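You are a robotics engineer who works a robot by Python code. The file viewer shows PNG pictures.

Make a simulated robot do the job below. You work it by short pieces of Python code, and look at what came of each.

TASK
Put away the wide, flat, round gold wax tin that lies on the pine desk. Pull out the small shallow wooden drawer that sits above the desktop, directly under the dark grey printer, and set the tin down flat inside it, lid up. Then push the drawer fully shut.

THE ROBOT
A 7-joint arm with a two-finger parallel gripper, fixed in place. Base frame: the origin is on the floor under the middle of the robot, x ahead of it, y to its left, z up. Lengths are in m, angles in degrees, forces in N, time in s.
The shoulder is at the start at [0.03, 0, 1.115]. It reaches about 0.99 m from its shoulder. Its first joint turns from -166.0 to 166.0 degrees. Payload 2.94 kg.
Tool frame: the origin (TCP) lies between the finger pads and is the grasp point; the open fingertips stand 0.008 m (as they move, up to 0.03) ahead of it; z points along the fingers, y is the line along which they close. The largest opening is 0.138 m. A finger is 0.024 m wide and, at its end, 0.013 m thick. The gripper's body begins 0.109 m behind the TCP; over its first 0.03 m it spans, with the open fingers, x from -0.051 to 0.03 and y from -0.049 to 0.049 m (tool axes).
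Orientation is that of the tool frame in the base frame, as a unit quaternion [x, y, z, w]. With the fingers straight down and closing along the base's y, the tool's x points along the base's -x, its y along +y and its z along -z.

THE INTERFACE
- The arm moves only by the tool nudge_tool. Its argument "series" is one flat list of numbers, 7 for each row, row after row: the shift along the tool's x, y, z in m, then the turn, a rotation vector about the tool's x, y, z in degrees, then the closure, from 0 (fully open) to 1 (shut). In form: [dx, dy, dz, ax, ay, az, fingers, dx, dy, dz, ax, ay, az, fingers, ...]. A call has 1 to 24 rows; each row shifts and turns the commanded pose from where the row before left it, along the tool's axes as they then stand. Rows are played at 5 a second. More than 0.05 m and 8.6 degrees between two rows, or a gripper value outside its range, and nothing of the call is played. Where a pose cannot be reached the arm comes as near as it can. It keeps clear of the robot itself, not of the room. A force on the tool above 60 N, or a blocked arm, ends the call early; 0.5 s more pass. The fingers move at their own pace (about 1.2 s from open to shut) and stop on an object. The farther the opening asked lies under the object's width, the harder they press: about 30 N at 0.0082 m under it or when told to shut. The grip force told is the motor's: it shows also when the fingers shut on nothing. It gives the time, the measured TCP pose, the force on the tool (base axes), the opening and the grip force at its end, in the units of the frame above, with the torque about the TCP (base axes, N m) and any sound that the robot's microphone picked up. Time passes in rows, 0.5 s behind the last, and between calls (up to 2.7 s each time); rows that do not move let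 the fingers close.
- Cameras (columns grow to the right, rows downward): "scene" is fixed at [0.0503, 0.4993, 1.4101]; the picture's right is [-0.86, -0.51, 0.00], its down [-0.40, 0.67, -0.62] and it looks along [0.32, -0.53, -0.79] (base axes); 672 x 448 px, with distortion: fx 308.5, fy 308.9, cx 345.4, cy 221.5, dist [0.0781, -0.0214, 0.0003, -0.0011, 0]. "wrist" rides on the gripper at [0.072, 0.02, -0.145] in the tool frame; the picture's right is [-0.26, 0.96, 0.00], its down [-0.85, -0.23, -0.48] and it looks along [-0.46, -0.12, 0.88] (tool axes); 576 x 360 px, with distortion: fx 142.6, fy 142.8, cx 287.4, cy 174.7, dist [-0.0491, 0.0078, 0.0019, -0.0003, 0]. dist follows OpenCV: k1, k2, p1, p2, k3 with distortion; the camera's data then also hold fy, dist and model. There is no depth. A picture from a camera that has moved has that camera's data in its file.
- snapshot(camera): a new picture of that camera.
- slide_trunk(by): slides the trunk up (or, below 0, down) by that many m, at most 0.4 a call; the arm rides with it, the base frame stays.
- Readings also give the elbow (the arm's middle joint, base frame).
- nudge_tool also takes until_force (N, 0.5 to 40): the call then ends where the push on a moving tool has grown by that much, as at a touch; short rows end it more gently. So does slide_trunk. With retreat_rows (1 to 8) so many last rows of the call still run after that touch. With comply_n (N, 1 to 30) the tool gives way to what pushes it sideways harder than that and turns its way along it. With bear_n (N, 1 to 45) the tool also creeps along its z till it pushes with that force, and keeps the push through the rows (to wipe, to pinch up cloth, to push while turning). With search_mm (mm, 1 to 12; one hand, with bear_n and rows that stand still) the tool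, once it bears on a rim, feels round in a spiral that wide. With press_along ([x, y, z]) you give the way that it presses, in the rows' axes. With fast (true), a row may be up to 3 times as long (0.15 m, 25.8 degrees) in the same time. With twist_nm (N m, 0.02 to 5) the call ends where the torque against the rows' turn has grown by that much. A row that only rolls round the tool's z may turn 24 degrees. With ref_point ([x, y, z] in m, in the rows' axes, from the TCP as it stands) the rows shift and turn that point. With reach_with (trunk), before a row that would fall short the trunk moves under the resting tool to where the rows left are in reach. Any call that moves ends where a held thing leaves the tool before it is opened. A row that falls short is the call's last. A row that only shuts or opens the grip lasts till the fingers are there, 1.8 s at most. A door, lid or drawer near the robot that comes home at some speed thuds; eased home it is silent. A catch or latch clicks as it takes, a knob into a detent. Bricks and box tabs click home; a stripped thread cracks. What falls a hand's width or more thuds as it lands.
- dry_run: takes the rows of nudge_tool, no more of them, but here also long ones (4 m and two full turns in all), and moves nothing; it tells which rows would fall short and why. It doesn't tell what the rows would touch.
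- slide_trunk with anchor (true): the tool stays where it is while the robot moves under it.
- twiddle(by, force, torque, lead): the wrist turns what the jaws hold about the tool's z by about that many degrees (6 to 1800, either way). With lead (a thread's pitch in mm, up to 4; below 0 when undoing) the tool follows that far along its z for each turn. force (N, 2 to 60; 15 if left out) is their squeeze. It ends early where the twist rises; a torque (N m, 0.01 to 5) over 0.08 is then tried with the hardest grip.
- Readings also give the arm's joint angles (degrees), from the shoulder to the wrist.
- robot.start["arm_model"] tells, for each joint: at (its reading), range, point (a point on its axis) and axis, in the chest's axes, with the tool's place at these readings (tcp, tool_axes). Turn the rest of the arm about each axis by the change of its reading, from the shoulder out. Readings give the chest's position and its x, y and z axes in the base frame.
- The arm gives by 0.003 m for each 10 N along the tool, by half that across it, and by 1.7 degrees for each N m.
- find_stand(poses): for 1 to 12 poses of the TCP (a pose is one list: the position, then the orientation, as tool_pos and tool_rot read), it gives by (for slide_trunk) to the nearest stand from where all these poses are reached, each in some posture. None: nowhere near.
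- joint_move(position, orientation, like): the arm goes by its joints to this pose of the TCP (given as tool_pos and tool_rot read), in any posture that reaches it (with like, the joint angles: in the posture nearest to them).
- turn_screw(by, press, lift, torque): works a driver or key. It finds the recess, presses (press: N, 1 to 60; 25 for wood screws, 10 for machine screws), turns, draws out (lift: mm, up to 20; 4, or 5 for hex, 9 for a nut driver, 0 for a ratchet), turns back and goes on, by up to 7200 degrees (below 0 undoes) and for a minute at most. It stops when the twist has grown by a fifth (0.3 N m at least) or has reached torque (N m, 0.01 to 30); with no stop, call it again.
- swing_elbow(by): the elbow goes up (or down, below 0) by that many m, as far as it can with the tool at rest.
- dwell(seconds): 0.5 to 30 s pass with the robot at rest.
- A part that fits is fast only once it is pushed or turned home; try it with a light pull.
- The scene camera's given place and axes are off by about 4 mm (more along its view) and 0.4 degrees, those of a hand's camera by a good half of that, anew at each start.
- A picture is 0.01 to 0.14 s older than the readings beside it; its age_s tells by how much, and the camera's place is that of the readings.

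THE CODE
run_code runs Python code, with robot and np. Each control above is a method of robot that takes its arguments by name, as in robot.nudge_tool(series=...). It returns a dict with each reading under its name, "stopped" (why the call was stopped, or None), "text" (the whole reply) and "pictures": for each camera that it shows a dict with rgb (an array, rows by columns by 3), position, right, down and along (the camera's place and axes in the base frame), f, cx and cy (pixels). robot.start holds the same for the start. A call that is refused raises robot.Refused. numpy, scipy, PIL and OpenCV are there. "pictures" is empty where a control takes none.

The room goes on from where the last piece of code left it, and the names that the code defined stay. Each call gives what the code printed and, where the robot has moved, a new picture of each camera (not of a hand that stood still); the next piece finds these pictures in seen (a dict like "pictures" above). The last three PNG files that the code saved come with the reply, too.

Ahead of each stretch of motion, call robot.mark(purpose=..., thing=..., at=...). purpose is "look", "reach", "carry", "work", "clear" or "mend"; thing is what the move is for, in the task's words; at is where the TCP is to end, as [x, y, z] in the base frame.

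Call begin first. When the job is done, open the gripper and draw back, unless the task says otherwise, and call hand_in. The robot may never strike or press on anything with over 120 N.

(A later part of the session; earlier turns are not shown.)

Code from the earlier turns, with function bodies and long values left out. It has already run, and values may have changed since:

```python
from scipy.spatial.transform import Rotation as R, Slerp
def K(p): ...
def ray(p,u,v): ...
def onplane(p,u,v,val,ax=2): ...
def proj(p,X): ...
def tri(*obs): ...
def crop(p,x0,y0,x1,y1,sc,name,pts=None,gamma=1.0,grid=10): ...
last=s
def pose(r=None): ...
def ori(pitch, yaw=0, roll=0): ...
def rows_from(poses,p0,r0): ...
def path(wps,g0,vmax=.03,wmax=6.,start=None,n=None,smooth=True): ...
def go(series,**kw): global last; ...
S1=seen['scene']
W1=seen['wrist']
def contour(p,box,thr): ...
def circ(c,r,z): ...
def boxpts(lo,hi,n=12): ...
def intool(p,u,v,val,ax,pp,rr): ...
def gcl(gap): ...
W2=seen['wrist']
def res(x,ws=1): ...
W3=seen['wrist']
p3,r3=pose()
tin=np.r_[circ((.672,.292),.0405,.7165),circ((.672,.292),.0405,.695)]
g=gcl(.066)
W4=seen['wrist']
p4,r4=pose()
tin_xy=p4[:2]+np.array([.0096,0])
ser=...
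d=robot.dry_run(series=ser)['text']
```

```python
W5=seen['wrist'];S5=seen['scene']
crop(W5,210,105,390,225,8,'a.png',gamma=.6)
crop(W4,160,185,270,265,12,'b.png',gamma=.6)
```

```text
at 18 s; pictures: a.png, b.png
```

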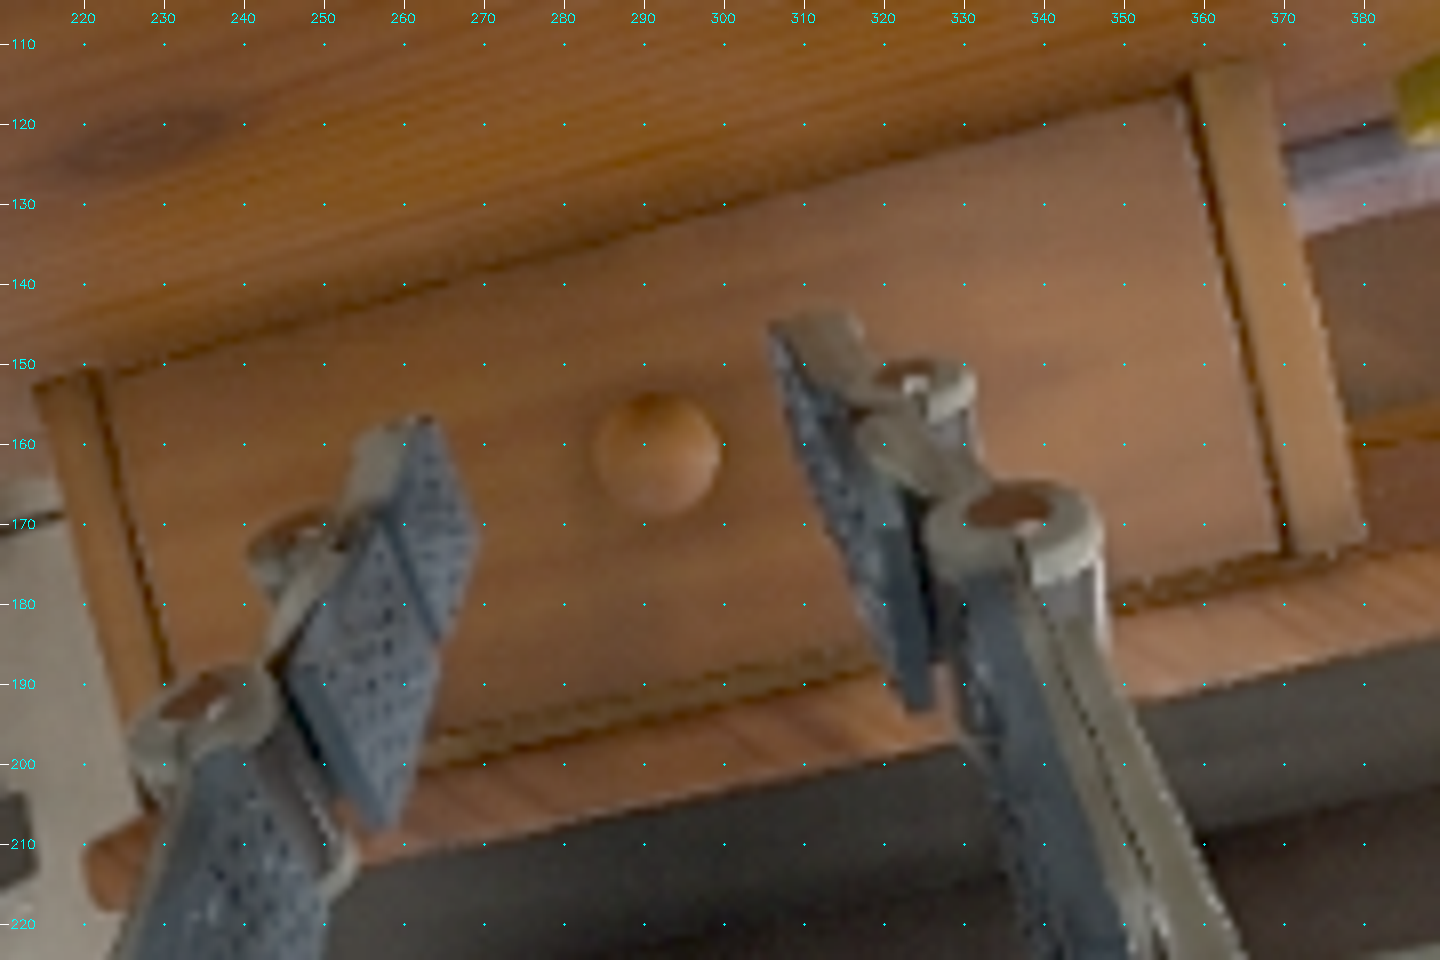

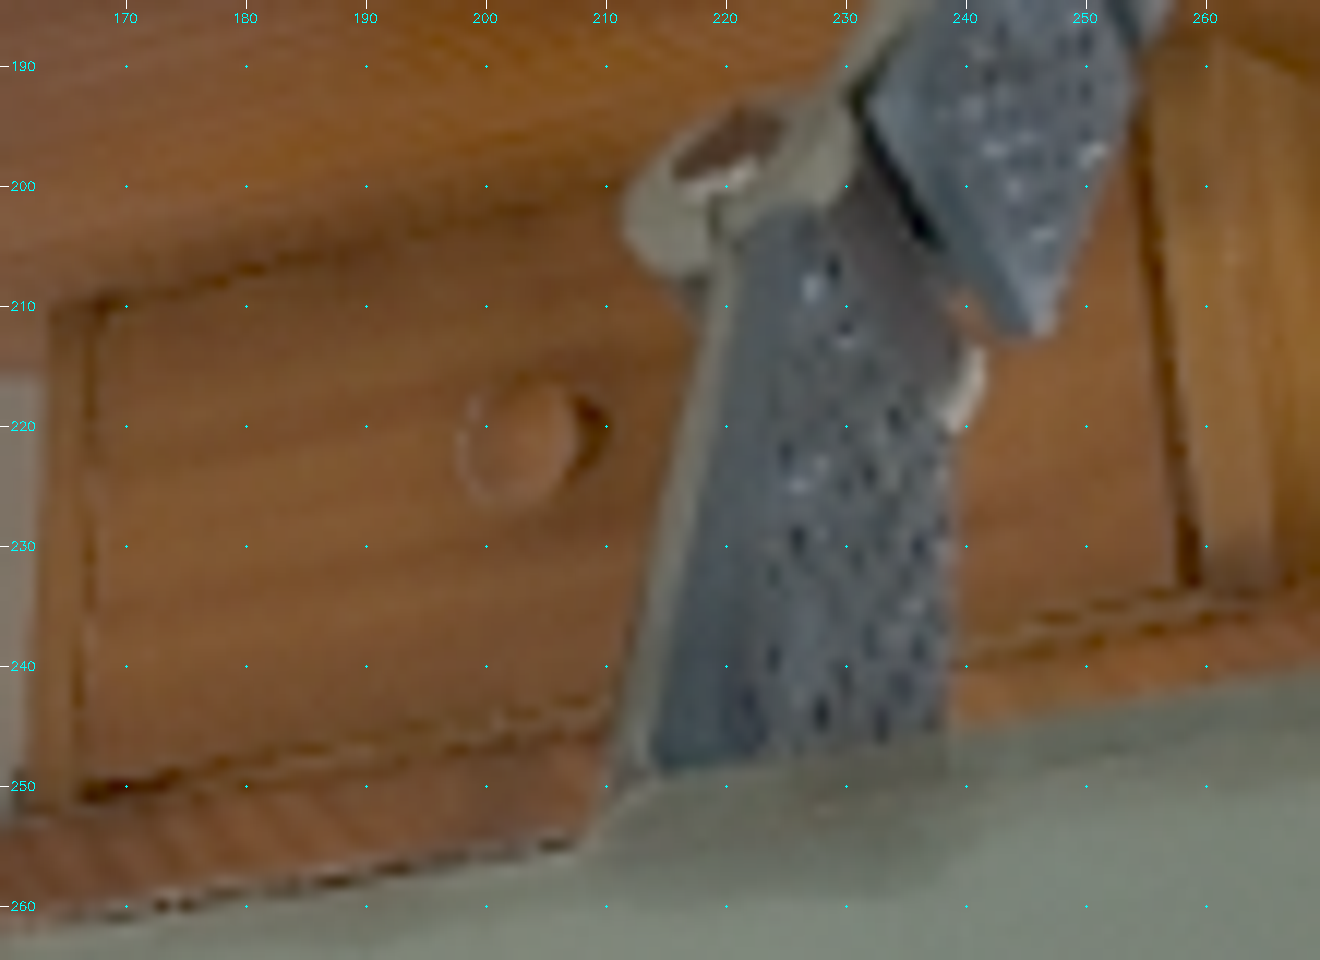

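```python
print('knob',tri((W5,291.7,161.3),(W4,202.7,221.3),(W1,284,155.3)),tri((W5,291.7,161.3),(W4,202.7,221.3),(W1,284,155.3),(S1,210,182.7)))
print('cab R',tri((W5,213.5,152.8),(W4,163.7,210.3),(W2,175.8,188),(W1,233.8,151)))
print('top left',tri((W5,370.3,173.8),(W4,258.7,233.5)))
print('cab L',tri((W5,367.5,111.8),(W1,332.8,124.8),(W4,261.5,187.5)))
for uv in [(290,192.3),(300,130.3),(283.8,161.3),(299.6,161.3)]: print(onplane(W5,*uv,.755,0))
pp,rr=pose()
print(robot.dry_run(series=rows_from([(np.array([x,.132,.754]),ori(25),.6) for x in np.linspace(.72,.50,12)],pp,rr))['text'])
```

```text
knob (array([0.7327, 0.1343, 0.7482]), [0.0015, 0.0013, 0.0006]) (array([0.7366, 0.1331, 0.7482]), [0.0023, 0.0019, 0.0008, 0.0019])
cab R (array([0.7504, 0.0024, 0.6991]), [0.0012, 0.0011, 0.0007, 0.0004])
top left (array([0.7519, 0.2519, 0.7953]), [0.0003, 0.0003])
cab L (array([0.7571, 0.2693, 0.698 ]), [0.0016, 0.0018, 0.001])
[0.755  0.1183 0.7965]
[0.755  0.1589 0.6993]
[0.755  0.1204 0.7427]
[0.755  0.1463 0.749 ]
every row is in reach
at 18 s; pictures: scene, wrist
```

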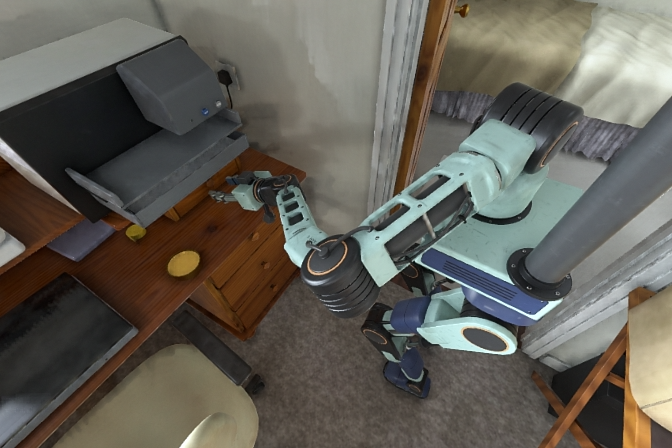

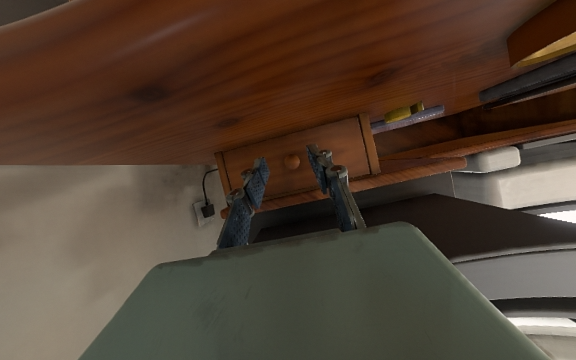

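```python
go(path([((0.717,0.133,0.756),ori(25),gcl(.045))],gcl(.055),vmax=.015),until_force=6)
if not last['stopped']:
    go([0,0,0,0,0,0,gcl(.012)])
```

```text
time_s: 20.3
tool_pos: [0.7164, 0.132, 0.756]
tool_rot: [-0.001, 0.843, 0.0, 0.538]
ft_force: [0.1, 0.9, 0.3]
torque: [0.0, -0.01, 0.03]
finger_gap: 0.0454
grasp_force: 0.1
joint angles: [-66.1, 103.5, -64.3, 97.6, 6.9, -35.0, 85.2]
elbow: [0.1999, 0.3053, 1.0121]
joints allow a turn about the tool's z of: [260.0, -30.0]
trunk travel left (down, up): [-0.335, 0.119]
chest position: [0.0013, -0.0006, 1.1148]
chest axes: [[1.0, 0.0, -0.0002], [0.0, 1.0, 0.0], [0.0002, 0.0, 1.0]]
time_s: 21.1
tool_pos: [0.7159, 0.1341, 0.7564]
tool_rot: [-0.002, 0.843, 0.0, 0.537]
ft_force: [0.7, 3.9, -0.9]
mean force: [0.07, 1.12, 0.11]
torque: [0.01, 0.0, 0.02]
finger_gap: 0.0238
grasp_force: 29.4
joint angles: [-66.1, 103.5, -64.3, 97.5, 6.9, -35.1, 85.2]
elbow: [0.1954, 0.3027, 1.0152]
joints allow a turn about the tool's z of: [260.0, -30.0]
trunk travel left (down, up): [-0.335, 0.119]
chest position: [0.0013, -0.0004, 1.1148]
chest axes: [[1.0, 0.0, -0.0001], [0.0, 1.0, -0.0002], [0.0001, 0.0002, 1.0]]
at 21 s; pictures: scene, wrist
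```

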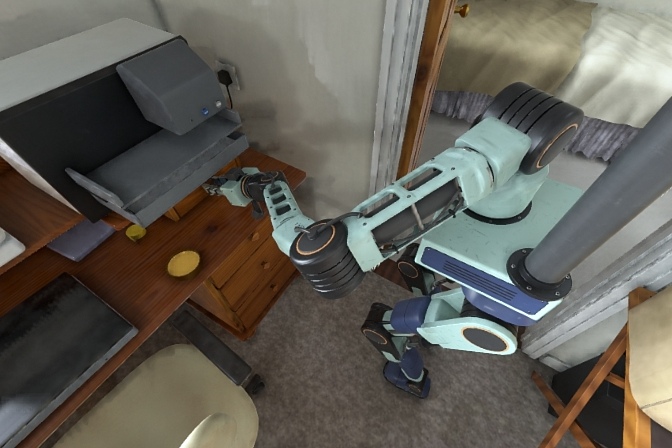

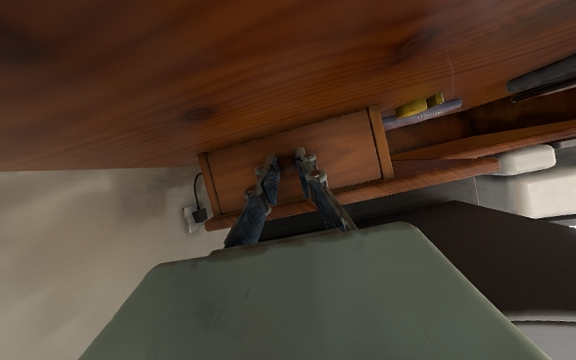

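```python
W6=seen['wrist'];p6,r6=pose()
print(onplane(W3,301.5,197.5,.696),onplane(W3,301.5,197.5,.268,1),onplane(W4,290.5,202,.268,1),tri((W3,301.5,197.5),(W4,290.5,202)))
crop(W4,245,175,345,245,12,'b.png',gamma=.6)
crop(W6,240,125,340,205,12,'a.png',gamma=.6)
```

```text
[1.1465 0.2681 0.696 ] [1.1473 0.268  0.6959] [1.1644 0.268  0.6976] (array([1.1699, 0.2668, 0.6949]), [0.002, 0.002])
at 21 s; pictures: b.png, a.png
```

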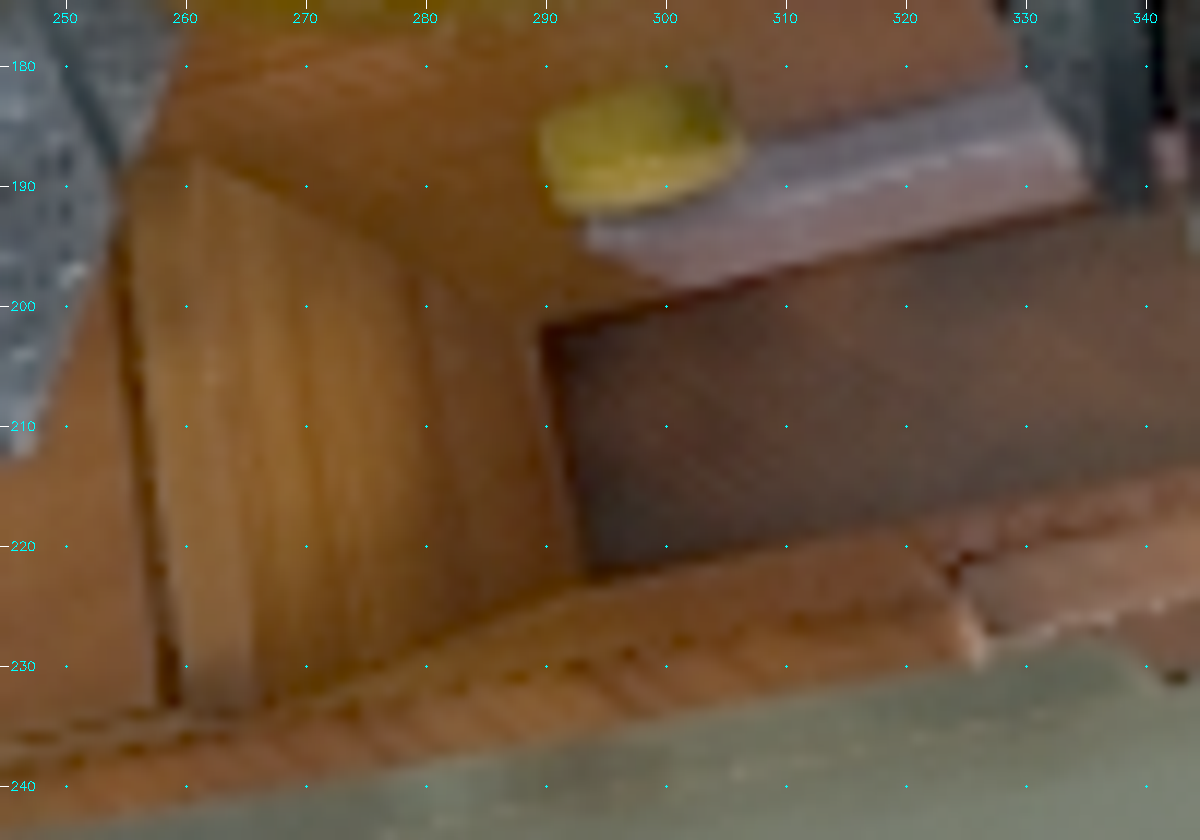

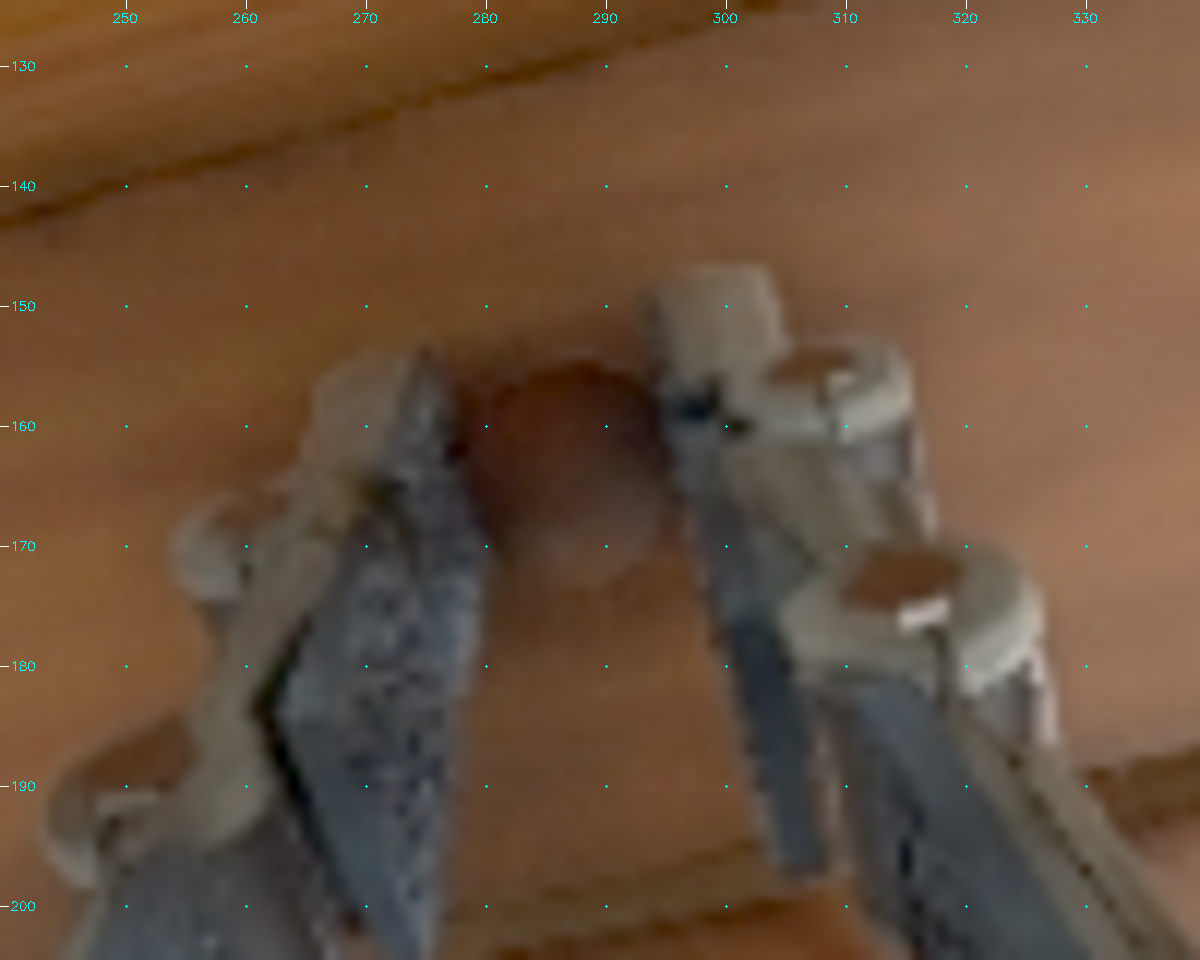

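```python
g=gcl(.012)
robot.mark(purpose='work',thing='small shallow wooden drawer (pull out)',at=[0.50,0.134,0.756])
go(path([(p6+[-.17,0,0],r6,g)],g,n=14),until_force=14,comply_n=4)
```

```text
time_s: 28.6
tool_pos: [0.5445, 0.1345, 0.7559]
tool_rot: [-0.002, 0.842, 0.001, 0.54]
ft_force: [0.6, 2.7, -0.3]
torque: [0.08, -0.05, 0.2]
finger_gap: 0.0238
grasp_force: 29.7
joint angles: [-88.5, 101.1, -51.1, 125.4, 21.5, -43.8, 81.9]
elbow: [0.0665, 0.3456, 1.0239]
joints allow a turn about the tool's z of: [250.0, -50.0]
trunk travel left (down, up): [-0.335, 0.119]
chest position: [0.0012, -0.0004, 1.1148]
chest axes: [[1.0, 0.0, 0.0], [0.0, 1.0, -0.0002], [0.0, 0.0002, 1.0]]
at 29 s; pictures: scene, wrist
```

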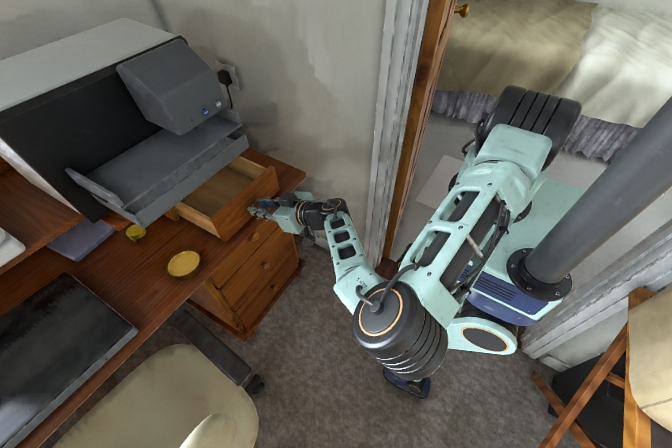

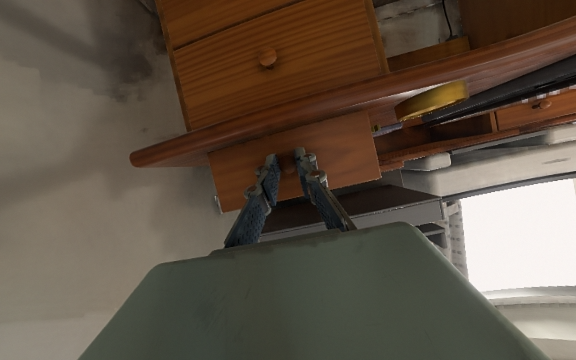

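```python
S7=seen['scene'];W7=seen['wrist']
xf=.755-.1714
B=np.r_[boxpts((xf,.013,.70),(xf+.016,.252,.795))]
crop(S7,155,140,295,255,10,'a.png',pts=proj(S7,B),gamma=.65)
pp,rr=pose()
print(robot.dry_run(series=rows_from([(pp+[-d,0,0],rr,g) for d in np.linspace(.01,.07,7)],pp,rr))['text'])
```

```text
every row is in reach
at 29 s; pictures: scene, wrist, a.png
```

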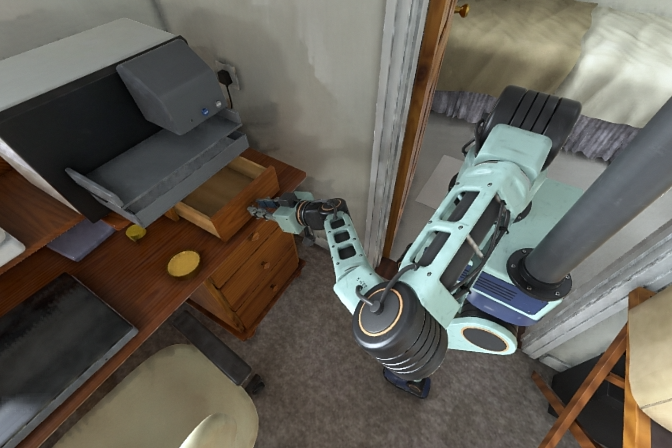

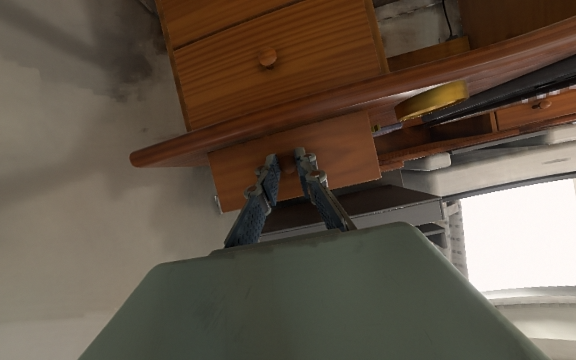

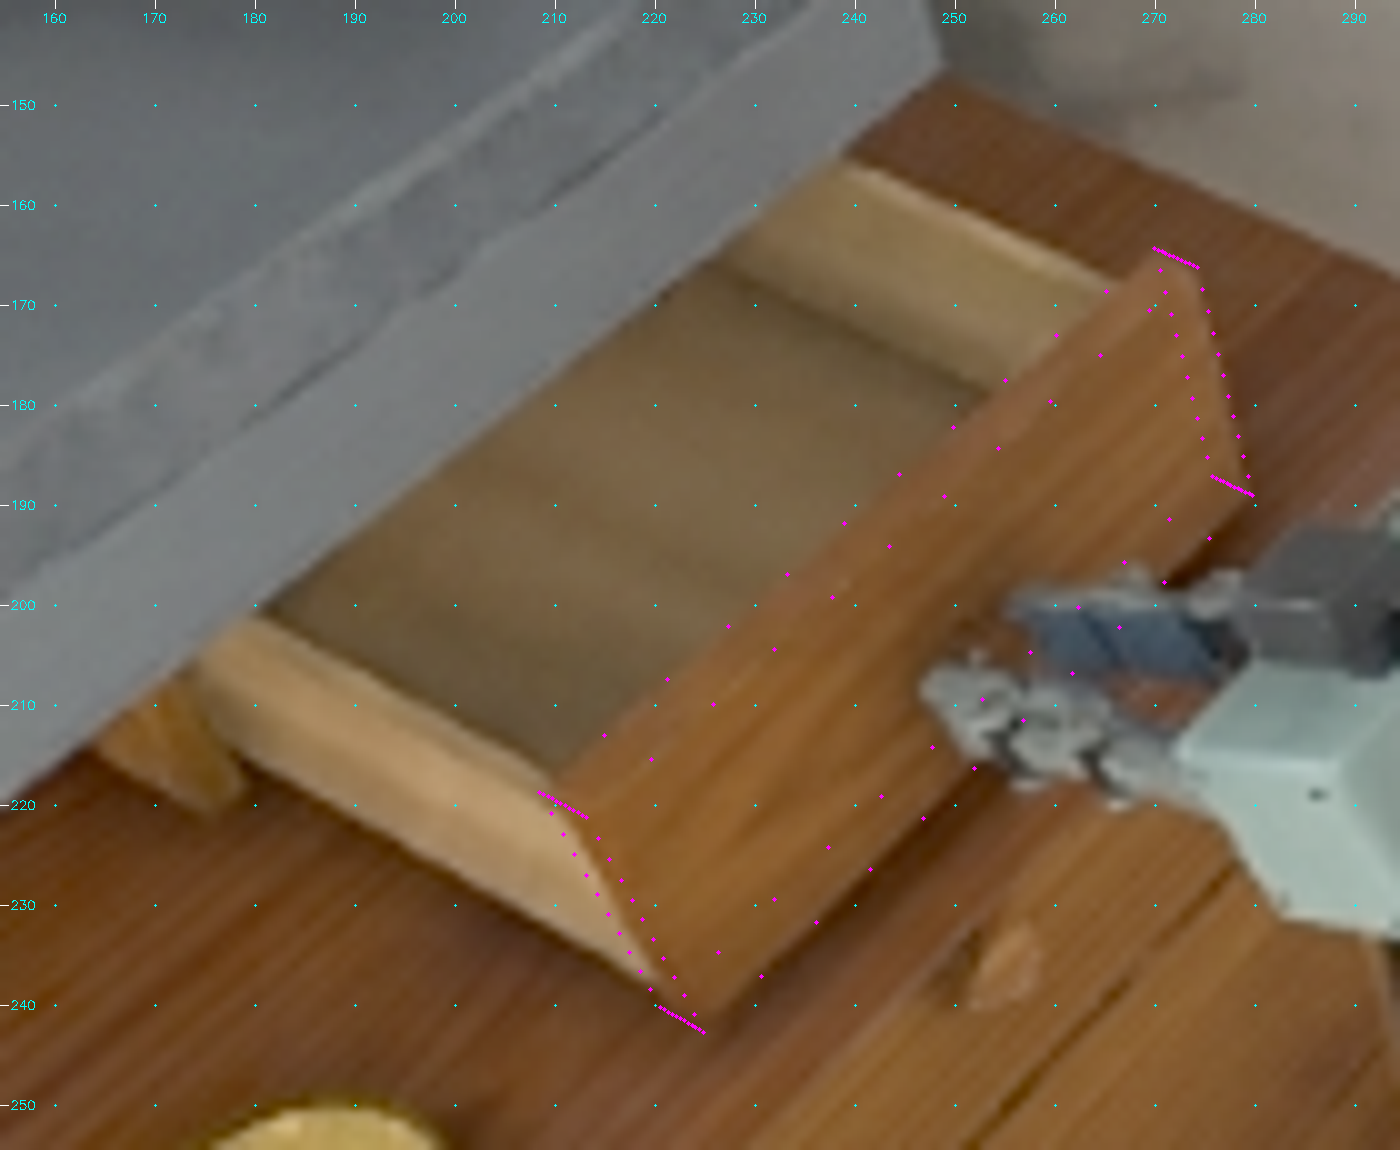

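```python
pp,rr=pose()
robot.mark(purpose='work',thing='small shallow wooden drawer (pull out)',at=[0.485,0.134,0.756])
go(path([(pp+[-.06,0,0],rr,g)],g,n=10),until_force=8,comply_n=4)
```

```text
time_s: 31.6
tool_pos: [0.4859, 0.1346, 0.7565]
tool_rot: [-0.002, 0.842, 0.001, 0.54]
ft_force: [0.8, 3.5, -0.2]
torque: [-0.02, -0.06, -0.01]
finger_gap: 0.0238
grasp_force: 29.2
joint angles: [-96.6, 99.5, -44.9, 132.6, 28.7, -44.5, 80.7]
elbow: [0.0148, 0.351, 1.0303]
joints allow a turn about the tool's z of: [250.0, -30.0]
trunk travel left (down, up): [-0.335, 0.119]
chest position: [0.0012, -0.0003, 1.1148]
chest axes: [[1.0, 0.0, 0.0], [0.0, 1.0, -0.0003], [0.0, 0.0003, 1.0]]
at 32 s; pictures: scene, wrist
```

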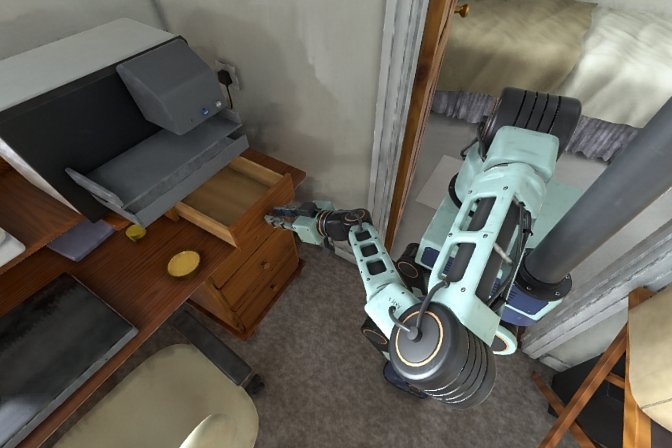

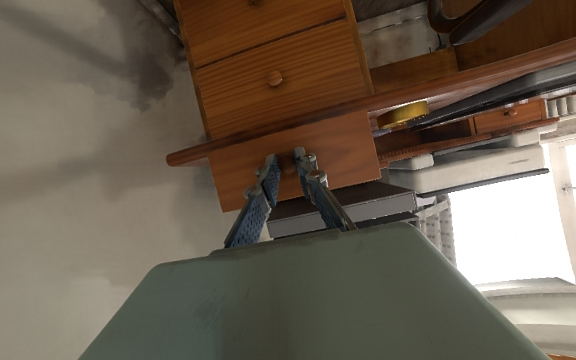

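```python
S8=seen['scene'];W8=seen['wrist'];p8,r8=pose()
print('side top',onplane(S7,178,203,.25,1),onplane(S7,208,219,.25,1),'side bottom',onplane(S7,200,226.5,.25,1))
zt=onplane(S7,208,219,.25,1)[2]
print('left inner',onplane(S7,195,209,zt),'right outer',onplane(S7,253,162,zt),'right inner',onplane(S7,252,163.8,zt))
print('floor',onplane(S7,240,172.3,onplane(S7,252,163.8,zt)[1],1))
OB={'front':((.525,.013,.70),(.541,.252,.797)),'knob':((.495,.121,.735),(.525,.147,.761)),'sideL':((.541,.238,.70),(.76,.252,.78)),'sideR':((.541,.013,.70),(.76,.027,.78)),
'tray':((.635,.03,.86),(.8,.372,.97)),'pbox':((.635,.03,.96),(.8,.2,1.15)),'shelf':((.745,-.02,.8),(1.1,1,.817)),'desk':((.553,-.1,.66),(1.15,1.3,.696)),'laptop':((.575,.51,.69),(.83,.9,.73))}
def handpts(gap):
    h=gap/2;zt=.03-(.104-np.sqrt(.104**2-(h-.005)**2));P=[]
    for sg in(1,-1):
        a=boxpts((-.012,h,zt-.035),(.012,h+.013,zt),5);b=boxpts((-.014,h,zt-.085),(.014,h+.023,zt-.027),8);c=boxpts((-.014,min(h,.01),-.11),(.014,h+.023,zt-.085),6)
        P+=[q*[1,sg,1] for q in(a,b,c)]
    P+=[boxpts((-.03,-.049,-.17),(.03,.049,-.109)),boxpts((-.053,-.02,-.17),(-.03,.02,-.112)),boxpts((.058,.003,-.185),(.095,.04,-.135),6),boxpts((-.045,-.05,-.32),(.045,.05,-.17))]
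    return np.concatenate(P)
def check(ser,start=None,extra=None,gap=None,OB=OB):
    p,r=start or pose();out={k:(9,0) for k in OB}
    for i,row in enumerate(np.reshape(ser,(-1,7))):
        for f in(.33,.66,1):
            q=p+r.apply(row[:3]*f);rq=r*R.from_rotvec(np.radians(row[3:6]*f))
            H=handpts(gap or .1383*(1-row[6]))
            if extra is not None:H=np.r_[H,extra]
            X=q+rq.apply(H)
            for k,(lo,hi) in OB.items():
                d=np.linalg.norm(np.maximum(0,np.maximum(np.array(lo)-X,X-np.array(hi))),axis=1).min()
                if d<out[k][0]:out[k]=(round(float(d),4),i)
        p,r=q,rq
    print(len(ser)//7,'rows',out,'end',p)
print(tin_xy)
ser=path([((0.475,0.14,0.805),ori(31),gcl(.06)),((0.505,0.28,0.84),ori(52),gcl(.09)),((0.57,0.357,0.81),ori(63),gcl(.105)),((0.594,0.357,0.768),ori(65),gcl(.105))],gcl(.05),vmax=.024)
check(ser);print(robot.dry_run(series=ser)['text'])
```

```text
side top [0.7144 0.25   0.7856] [0.6069 0.25   0.7868] side bottom [0.6737 0.25   0.7104]
left inner [0.66   0.2429 0.7868] right outer [0.656  0.0247 0.7868] right inner [0.6531 0.0323 0.7868]
floor [0.7243 0.0323 0.7187]
[0.6151 0.3567]
20 rows {'front': (0.0059, 13), 'knob': (0.011, 2), 'sideL': (0.0217, 13), 'sideR': (0.0738, 0), 'tray': (0.0403, 19), 'pbox': (0.1304, 19), 'shelf': (0.1393, 19), 'desk': (0.0501, 19), 'laptop': (0.0871, 19)} end [0.594 0.357 0.768]
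every row is in reach
at 32 s; pictures: scene, wrist
```

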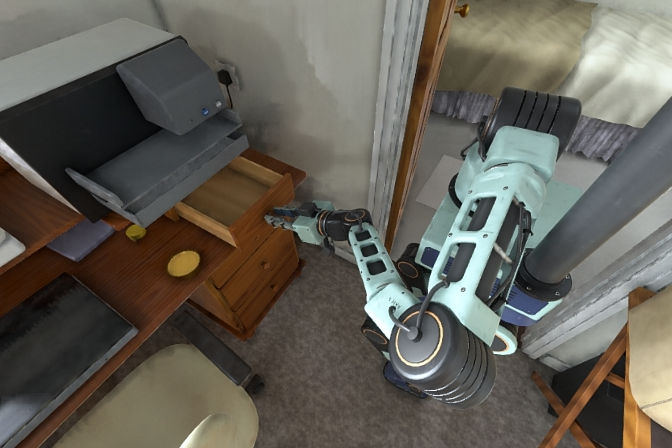

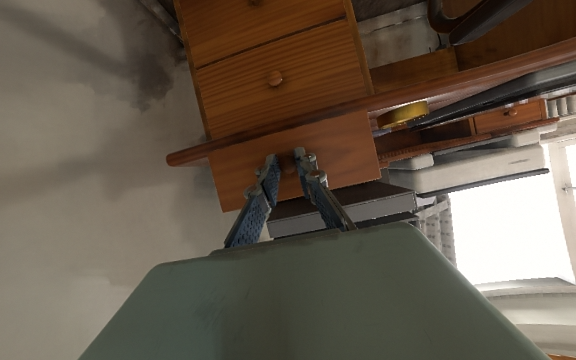

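```python
wps=[((0.468,0.14,0.805),ori(31),gcl(.06)),((0.495,0.29,0.853),ori(53),gcl(.085)),((0.56,0.357,0.828),ori(63),gcl(.105)),((0.594,0.357,0.768),ori(65),gcl(.105))]
ser=path(wps,gcl(.05),vmax=.024);check(ser)
d=robot.dry_run(series=ser)['text'];print(d)
if 'every row' in d:
    robot.mark(purpose='clear',thing='drawer knob',at=[0.468,0.14,0.805])
    go([0,0,0,0,0,0,gcl(.05)])
    robot.mark(purpose='reach',thing='gold wax tin',at=[0.61,0.357,0.727])
    go(path(wps,gcl(.05),vmax=.024))
```

```text
21 rows {'front': (0.009, 0), 'knob': (0.0111, 2), 'sideL': (0.0295, 20), 'sideR': (0.0738, 0), 'tray': (0.0403, 20), 'pbox': (0.1304, 20), 'shelf': (0.1393, 20), 'desk': (0.0501, 20), 'laptop': (0.0871, 20)} end [0.594 0.357 0.768]
every row is in reach
time_s: 32.3
tool_pos: [0.4847, 0.1329, 0.7553]
tool_rot: [0.002, 0.842, -0.002, 0.54]
ft_force: [0.6, -0.4, -0.3]
mean force: [-0.21, 0.77, 0.16]
torque: [-0.02, 0.02, 0.02]
finger_gap: 0.0494
grasp_force: 0.1
joint angles: [-96.7, 99.4, -44.8, 132.6, 28.9, -43.9, 80.6]
elbow: [0.0149, 0.354, 1.0307]
joints allow a turn about the tool's z of: [250.0, -30.0]
trunk travel left (down, up): [-0.335, 0.119]
chest position: [0.0012, -0.0006, 1.1148]
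chest axes: [[1.0, 0.0, 0.0], [0.0, 1.0, 0.0], [0.0, 0.0, 1.0]]
time_s: 36.8
tool_pos: [0.5935, 0.3577, 0.7692]
tool_rot: [0.0, 0.976, 0.001, 0.217]
ft_force: [0.3, 0.8, 0.5]
torque: [-0.03, -0.03, -0.01]
finger_gap: 0.1054
grasp_force: 0.0
joint angles: [-45.8, 60.1, -11.0, 81.8, -19.8, 20.6, 59.3]
elbow: [0.2626, 0.2295, 1.2679]
joints allow a turn about the tool's z of: [170.0, -260.0]
trunk travel left (down, up): [-0.335, 0.119]
chest position: [0.0012, -0.0005, 1.1151]
chest axes: [[1.0, 0.0, 0.0], [0.0, 1.0, -0.0001], [0.0, 0.0001, 1.0]]
at 37 s; pictures: scene, wrist
```

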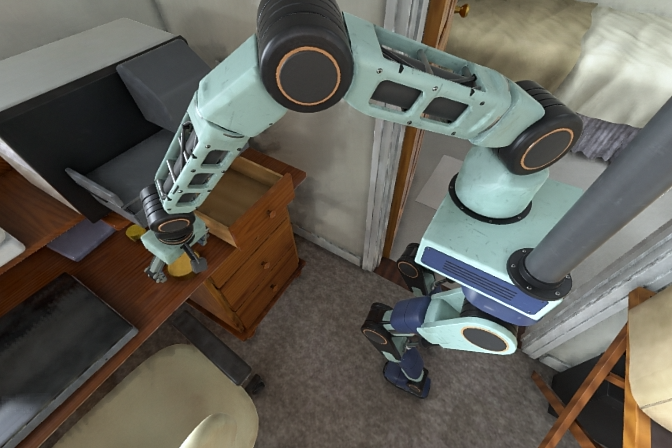

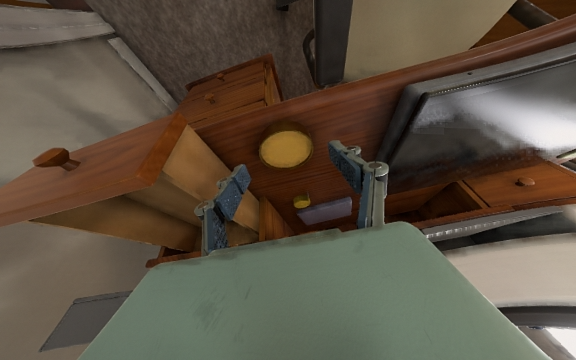

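```python
W9=seen['wrist'];S9=seen['scene']
tin=np.r_[circ(tin_xy,.0405,.7165),circ(tin_xy,.0405,.695)]
crop(W9,225,105,350,195,10,'a.png',pts=proj(W9,tin),gamma=.6)
B=np.concatenate([boxpts(*OB[k],30) for k in('front','tray')]+[boxpts((.541,.018,.71),(.755,.247,.785),20)])
crop(W9,0,90,290,360,5,'b.png',pts=proj(W9,B),gamma=.7,grid=20)
```

```text
at 37 s; pictures: a.png, b.png
```

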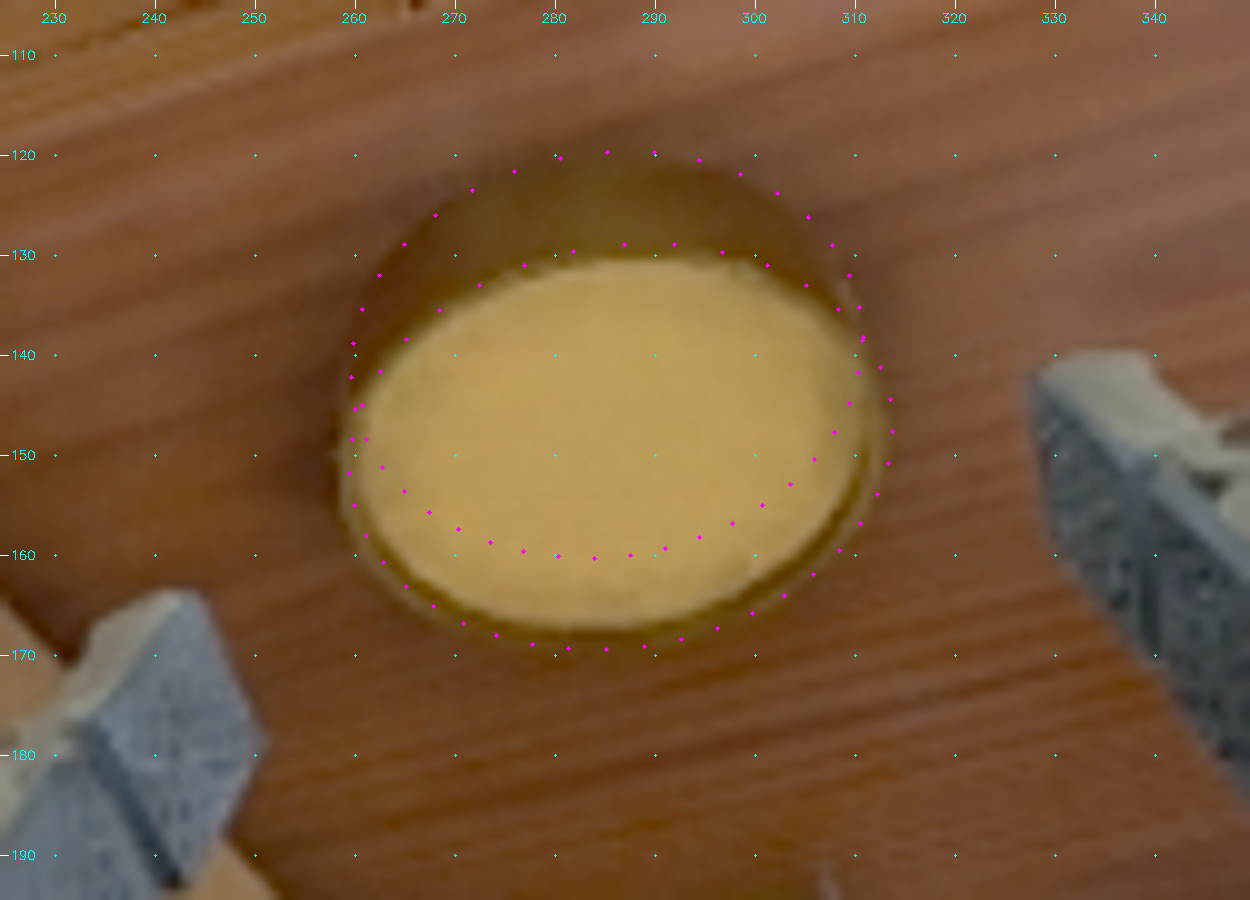

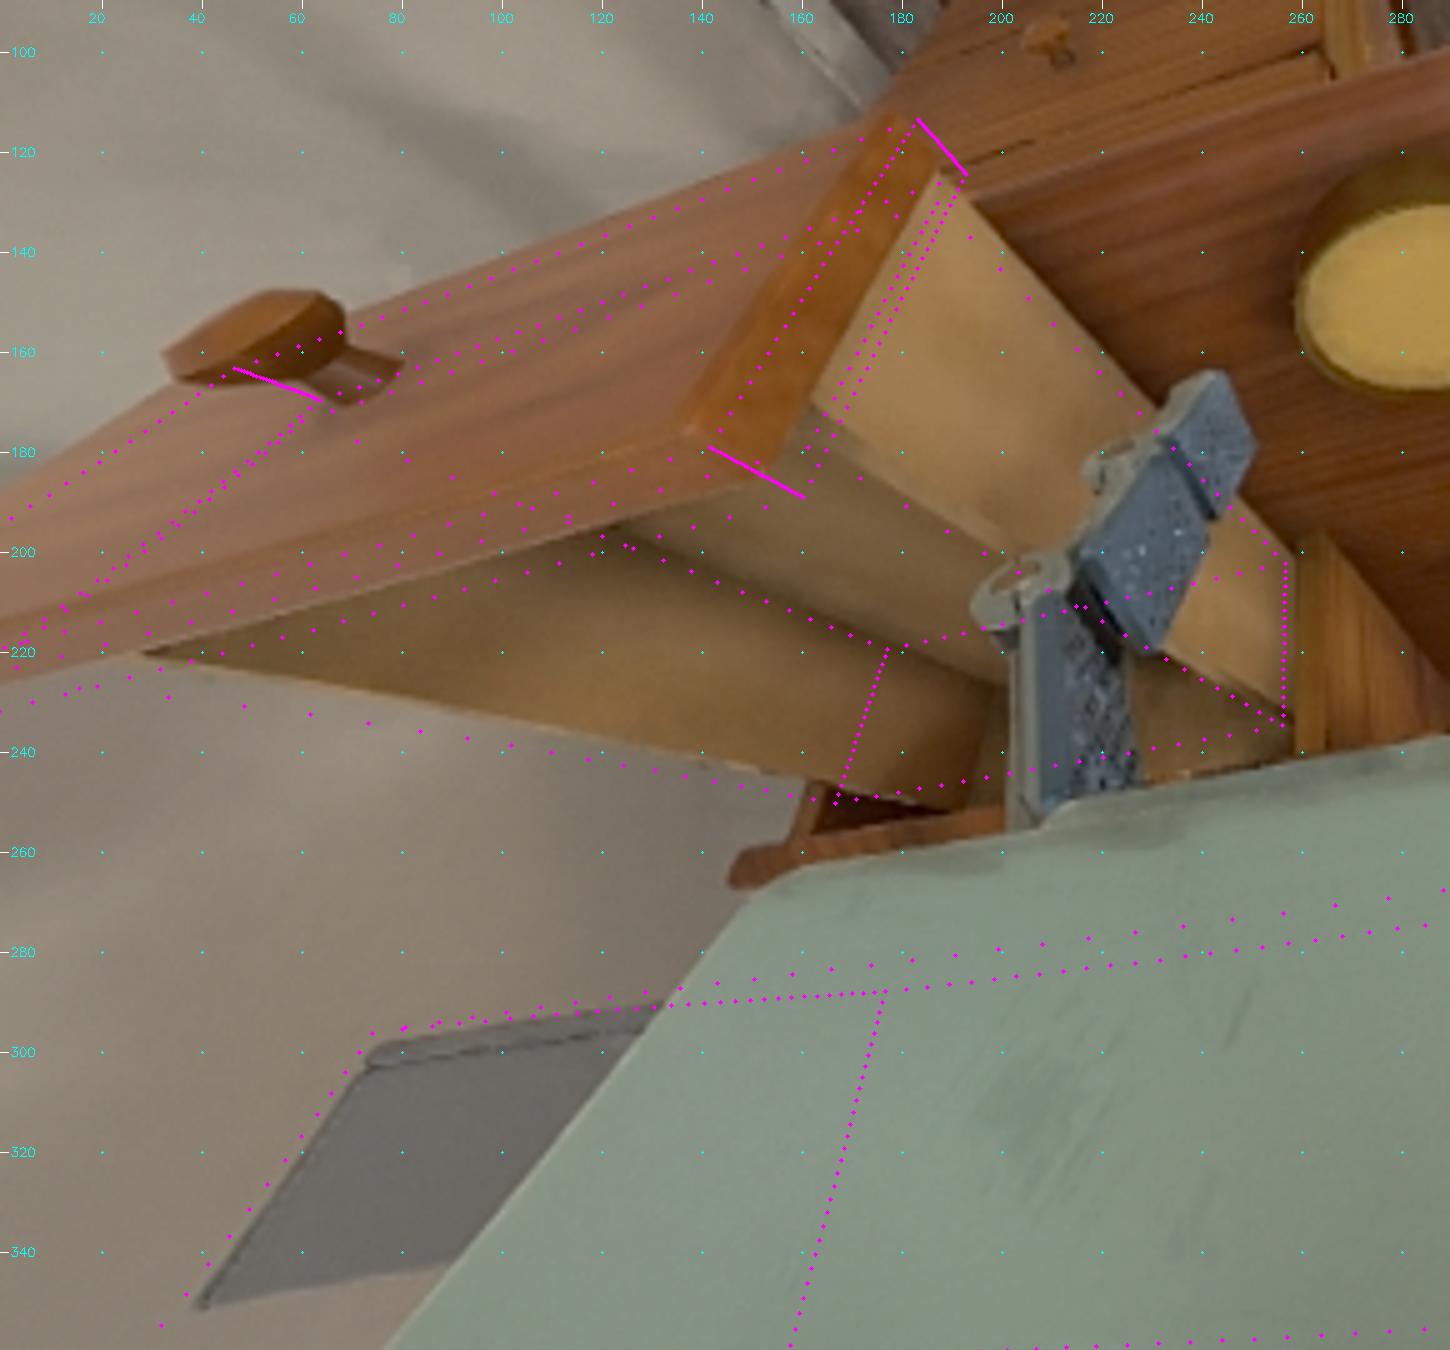

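```python
OB['front']=((.52,.013,.70),(.54,.252,.797));OB['knob']=((.495,.121,.735),(.525,.147,.761))
OB['sideL']=((.54,.238,.70),(.76,.252,.787));OB['sideR']=((.54,.013,.70),(.76,.03,.787))
ser=path([((0.6105,0.3563,0.7263),ori(65),gcl(.103))],gcl(.105),vmax=.015);check(ser)
go(ser,until_force=8)
if not last['stopped']:
    go([0,0,0,0,0,0,gcl(.066)])
```

```text
5 rows {'front': (0.0359, 4), 'knob': (0.1434, 4), 'sideL': (0.0298, 4), 'sideR': (0.2518, 3), 'tray': (0.0257, 4), 'pbox': (0.1303, 1), 'shelf': (0.1379, 4), 'desk': (0.008, 4), 'laptop': (0.079, 3)} end [0.6105 0.3563 0.7263]
time_s: 39.1
tool_pos: [0.6097, 0.3565, 0.7254]
tool_rot: [0.0, 0.977, -0.002, 0.213]
ft_force: [-0.3, -0.7, 0.4]
torque: [0.01, 0.0, 0.01]
finger_gap: 0.1025
grasp_force: 0.0
joint angles: [-43.8, 67.2, -10.3, 75.0, -19.4, 20.5, 58.5]
elbow: [0.2817, 0.2336, 1.2229]
joints allow a turn about the tool's z of: [170.0, -260.0]
trunk travel left (down, up): [-0.335, 0.119]
chest position: [0.0012, -0.0006, 1.1151]
chest axes: [[1.0, 0.0, 0.0], [0.0, 1.0, 0.0], [0.0, 0.0, 1.0]]
time_s: 39.9
tool_pos: [0.6111, 0.3576, 0.7291]
tool_rot: [0.0, 0.977, -0.001, 0.215]
ft_force: [-1.4, 1.3, 8.2]
mean force: [-0.24, 0.65, 3.8]
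torque: [-0.05, 0.01, 0.01]
finger_gap: 0.0794
grasp_force: 29.7
joint angles: [-43.8, 66.9, -10.2, 75.1, -19.4, 20.4, 58.3]
elbow: [0.2813, 0.2341, 1.2262]
joints allow a turn about the tool's z of: [170.0, -260.0]
trunk travel left (down, up): [-0.335, 0.119]
chest position: [-0.001, 0.0004, 1.1147]
chest axes: [[1.0, 0.0, 0.0008], [0.0, 1.0, 0.0004], [-0.0008, -0.0004, 1.0]]
at 40 s; pictures: scene, wrist
```

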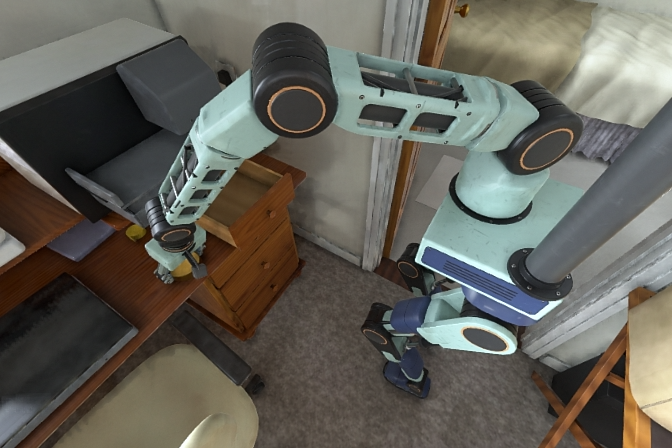

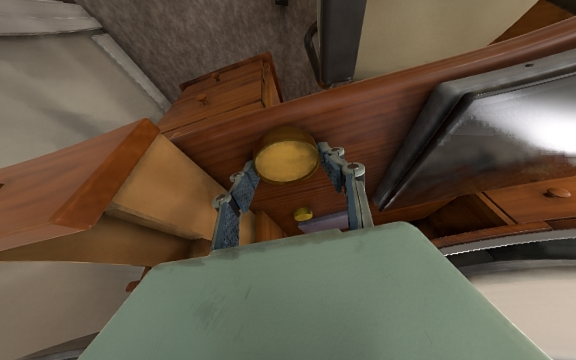

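```python
W10=seen['wrist'];p10,r10=pose();g=gcl(.066)
tin_t=r10.inv().apply(np.r_[circ(tin_xy,.041,.717),circ(tin_xy,.041,.696)]-p10)
st=(np.array([.610,.3565,.726]),r10)
ser=path([((0.588,0.345,0.842),r10,g),((0.588,0.145,0.842),r10,g),((0.594,0.134,0.81),r10,g),((0.600,0.134,0.765),r10,g)],g,vmax=.022,start=st)
check(ser,start=st,extra=tin_t,gap=.08)
d=robot.dry_run(series=ser)['text'];print(d)
```

```text
24 rows {'front': (0.0132, 18), 'knob': (0.0339, 20), 'sideL': (0.0219, 15), 'sideR': (0.041, 21), 'tray': (0.0254, 0), 'pbox': (0.0441, 18), 'shelf': (0.1045, 4), 'desk': (0.0, 0), 'laptop': (0.0906, 0)} end [0.6   0.134 0.765]
every row is in reach
at 40 s; pictures: scene, wrist
```

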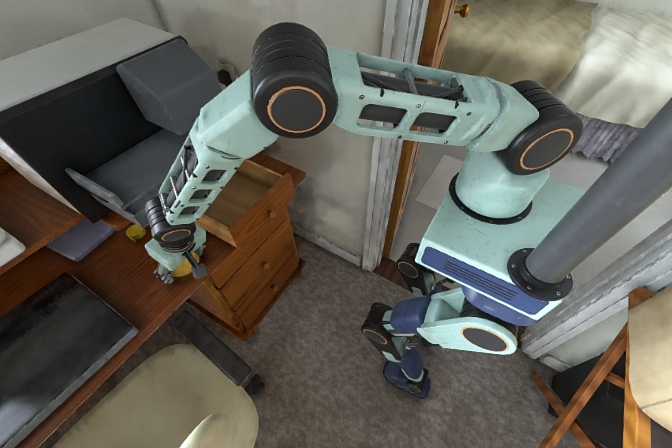

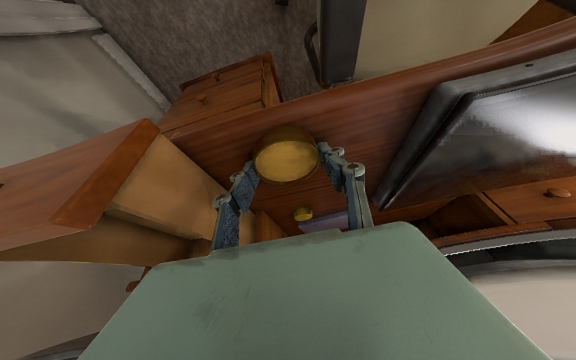

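```python
ser=path([((0.591,0.345,0.842),r10,g),((0.591,0.145,0.842),r10,g),((0.597,0.134,0.81),r10,g),((0.601,0.134,0.765),r10,g)],g,vmax=.022,start=st)
check(ser,start=st,extra=tin_t,gap=.08)
robot.mark(purpose='carry',thing='gold wax tin, into the drawer',at=[0.602,0.134,0.745])
go(ser)
```

```text
24 rows {'front': (0.0161, 18), 'knob': (0.0363, 20), 'sideL': (0.0219, 15), 'sideR': (0.041, 21), 'tray': (0.0253, 1), 'pbox': (0.0412, 18), 'shelf': (0.1027, 4), 'desk': (0.0, 0), 'laptop': (0.0906, 0)} end [0.601 0.134 0.765]
time_s: 45.2
tool_pos: [0.6016, 0.1352, 0.7658]
tool_rot: [-0.001, 0.977, 0.0, 0.214]
ft_force: [0.4, 0.5, -1.2]
torque: [-0.02, 0.01, 0.0]
finger_gap: 0.0794
grasp_force: 29.3
joint angles: [-24.3, 51.3, -9.9, 104.6, -23.9, 1.2, 43.4]
elbow: [0.3081, 0.1219, 1.3146]
joints allow a turn about the tool's z of: [310.0, -270.0]
trunk travel left (down, up): [-0.335, 0.119]
chest position: [0.0006, 0.0003, 1.1157]
chest axes: [[1.0, 0.0, -0.0001], [0.0, 1.0, 0.0], [0.0001, 0.0, 1.0]]
at 45 s; pictures: scene, wrist
```

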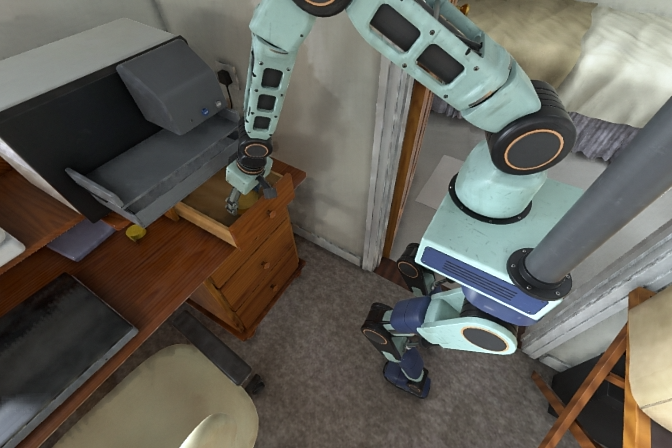

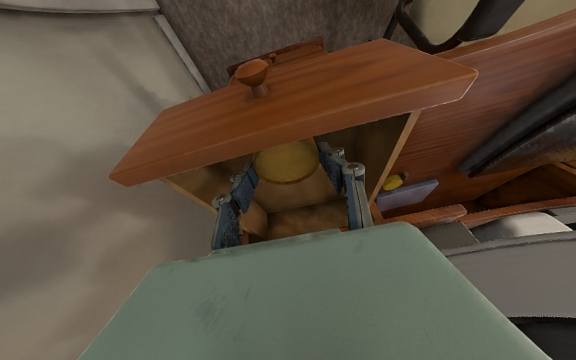

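```python
pp,rr=pose()
ser=path([((0.603,pp[1],0.731),rr,g)],g,n=14);check(ser,extra=tin_t,gap=.08)
go(ser,until_force=3)
```

```text
14 rows {'front': (0.0161, 13), 'knob': (0.0397, 0), 'sideL': (0.0398, 13), 'sideR': (0.0421, 10), 'tray': (0.0308, 10), 'pbox': (0.0586, 0), 'shelf': (0.1089, 0), 'desk': (0.0018, 13), 'laptop': (0.3118, 10)} end [0.603  0.1352 0.731 ]
time_s: 48.0
tool_pos: [0.6018, 0.1353, 0.739]
tool_rot: [0.0, 0.976, 0.001, 0.216]
ft_force: [-0.2, 0.2, 0.0]
torque: [0.06, -0.06, -0.02]
finger_gap: 0.0794
grasp_force: 30.0
joint angles: [-25.1, 55.1, -11.0, 103.1, -22.9, -1.2, 43.7]
elbow: [0.3167, 0.1239, 1.2935]
joints allow a turn about the tool's z of: [290.0, -320.0]
trunk travel left (down, up): [-0.335, 0.118]
chest position: [0.0005, 0.0003, 1.1156]
chest axes: [[1.0, 0.0, 0.0], [0.0, 1.0, 0.0], [0.0, 0.0, 1.0]]
stopped in row 12: the force on the tool changed by as much as was asked; the commanded pose now lies on the row's line, as far along as the tool got
at 48 s; pictures: scene, wrist
```

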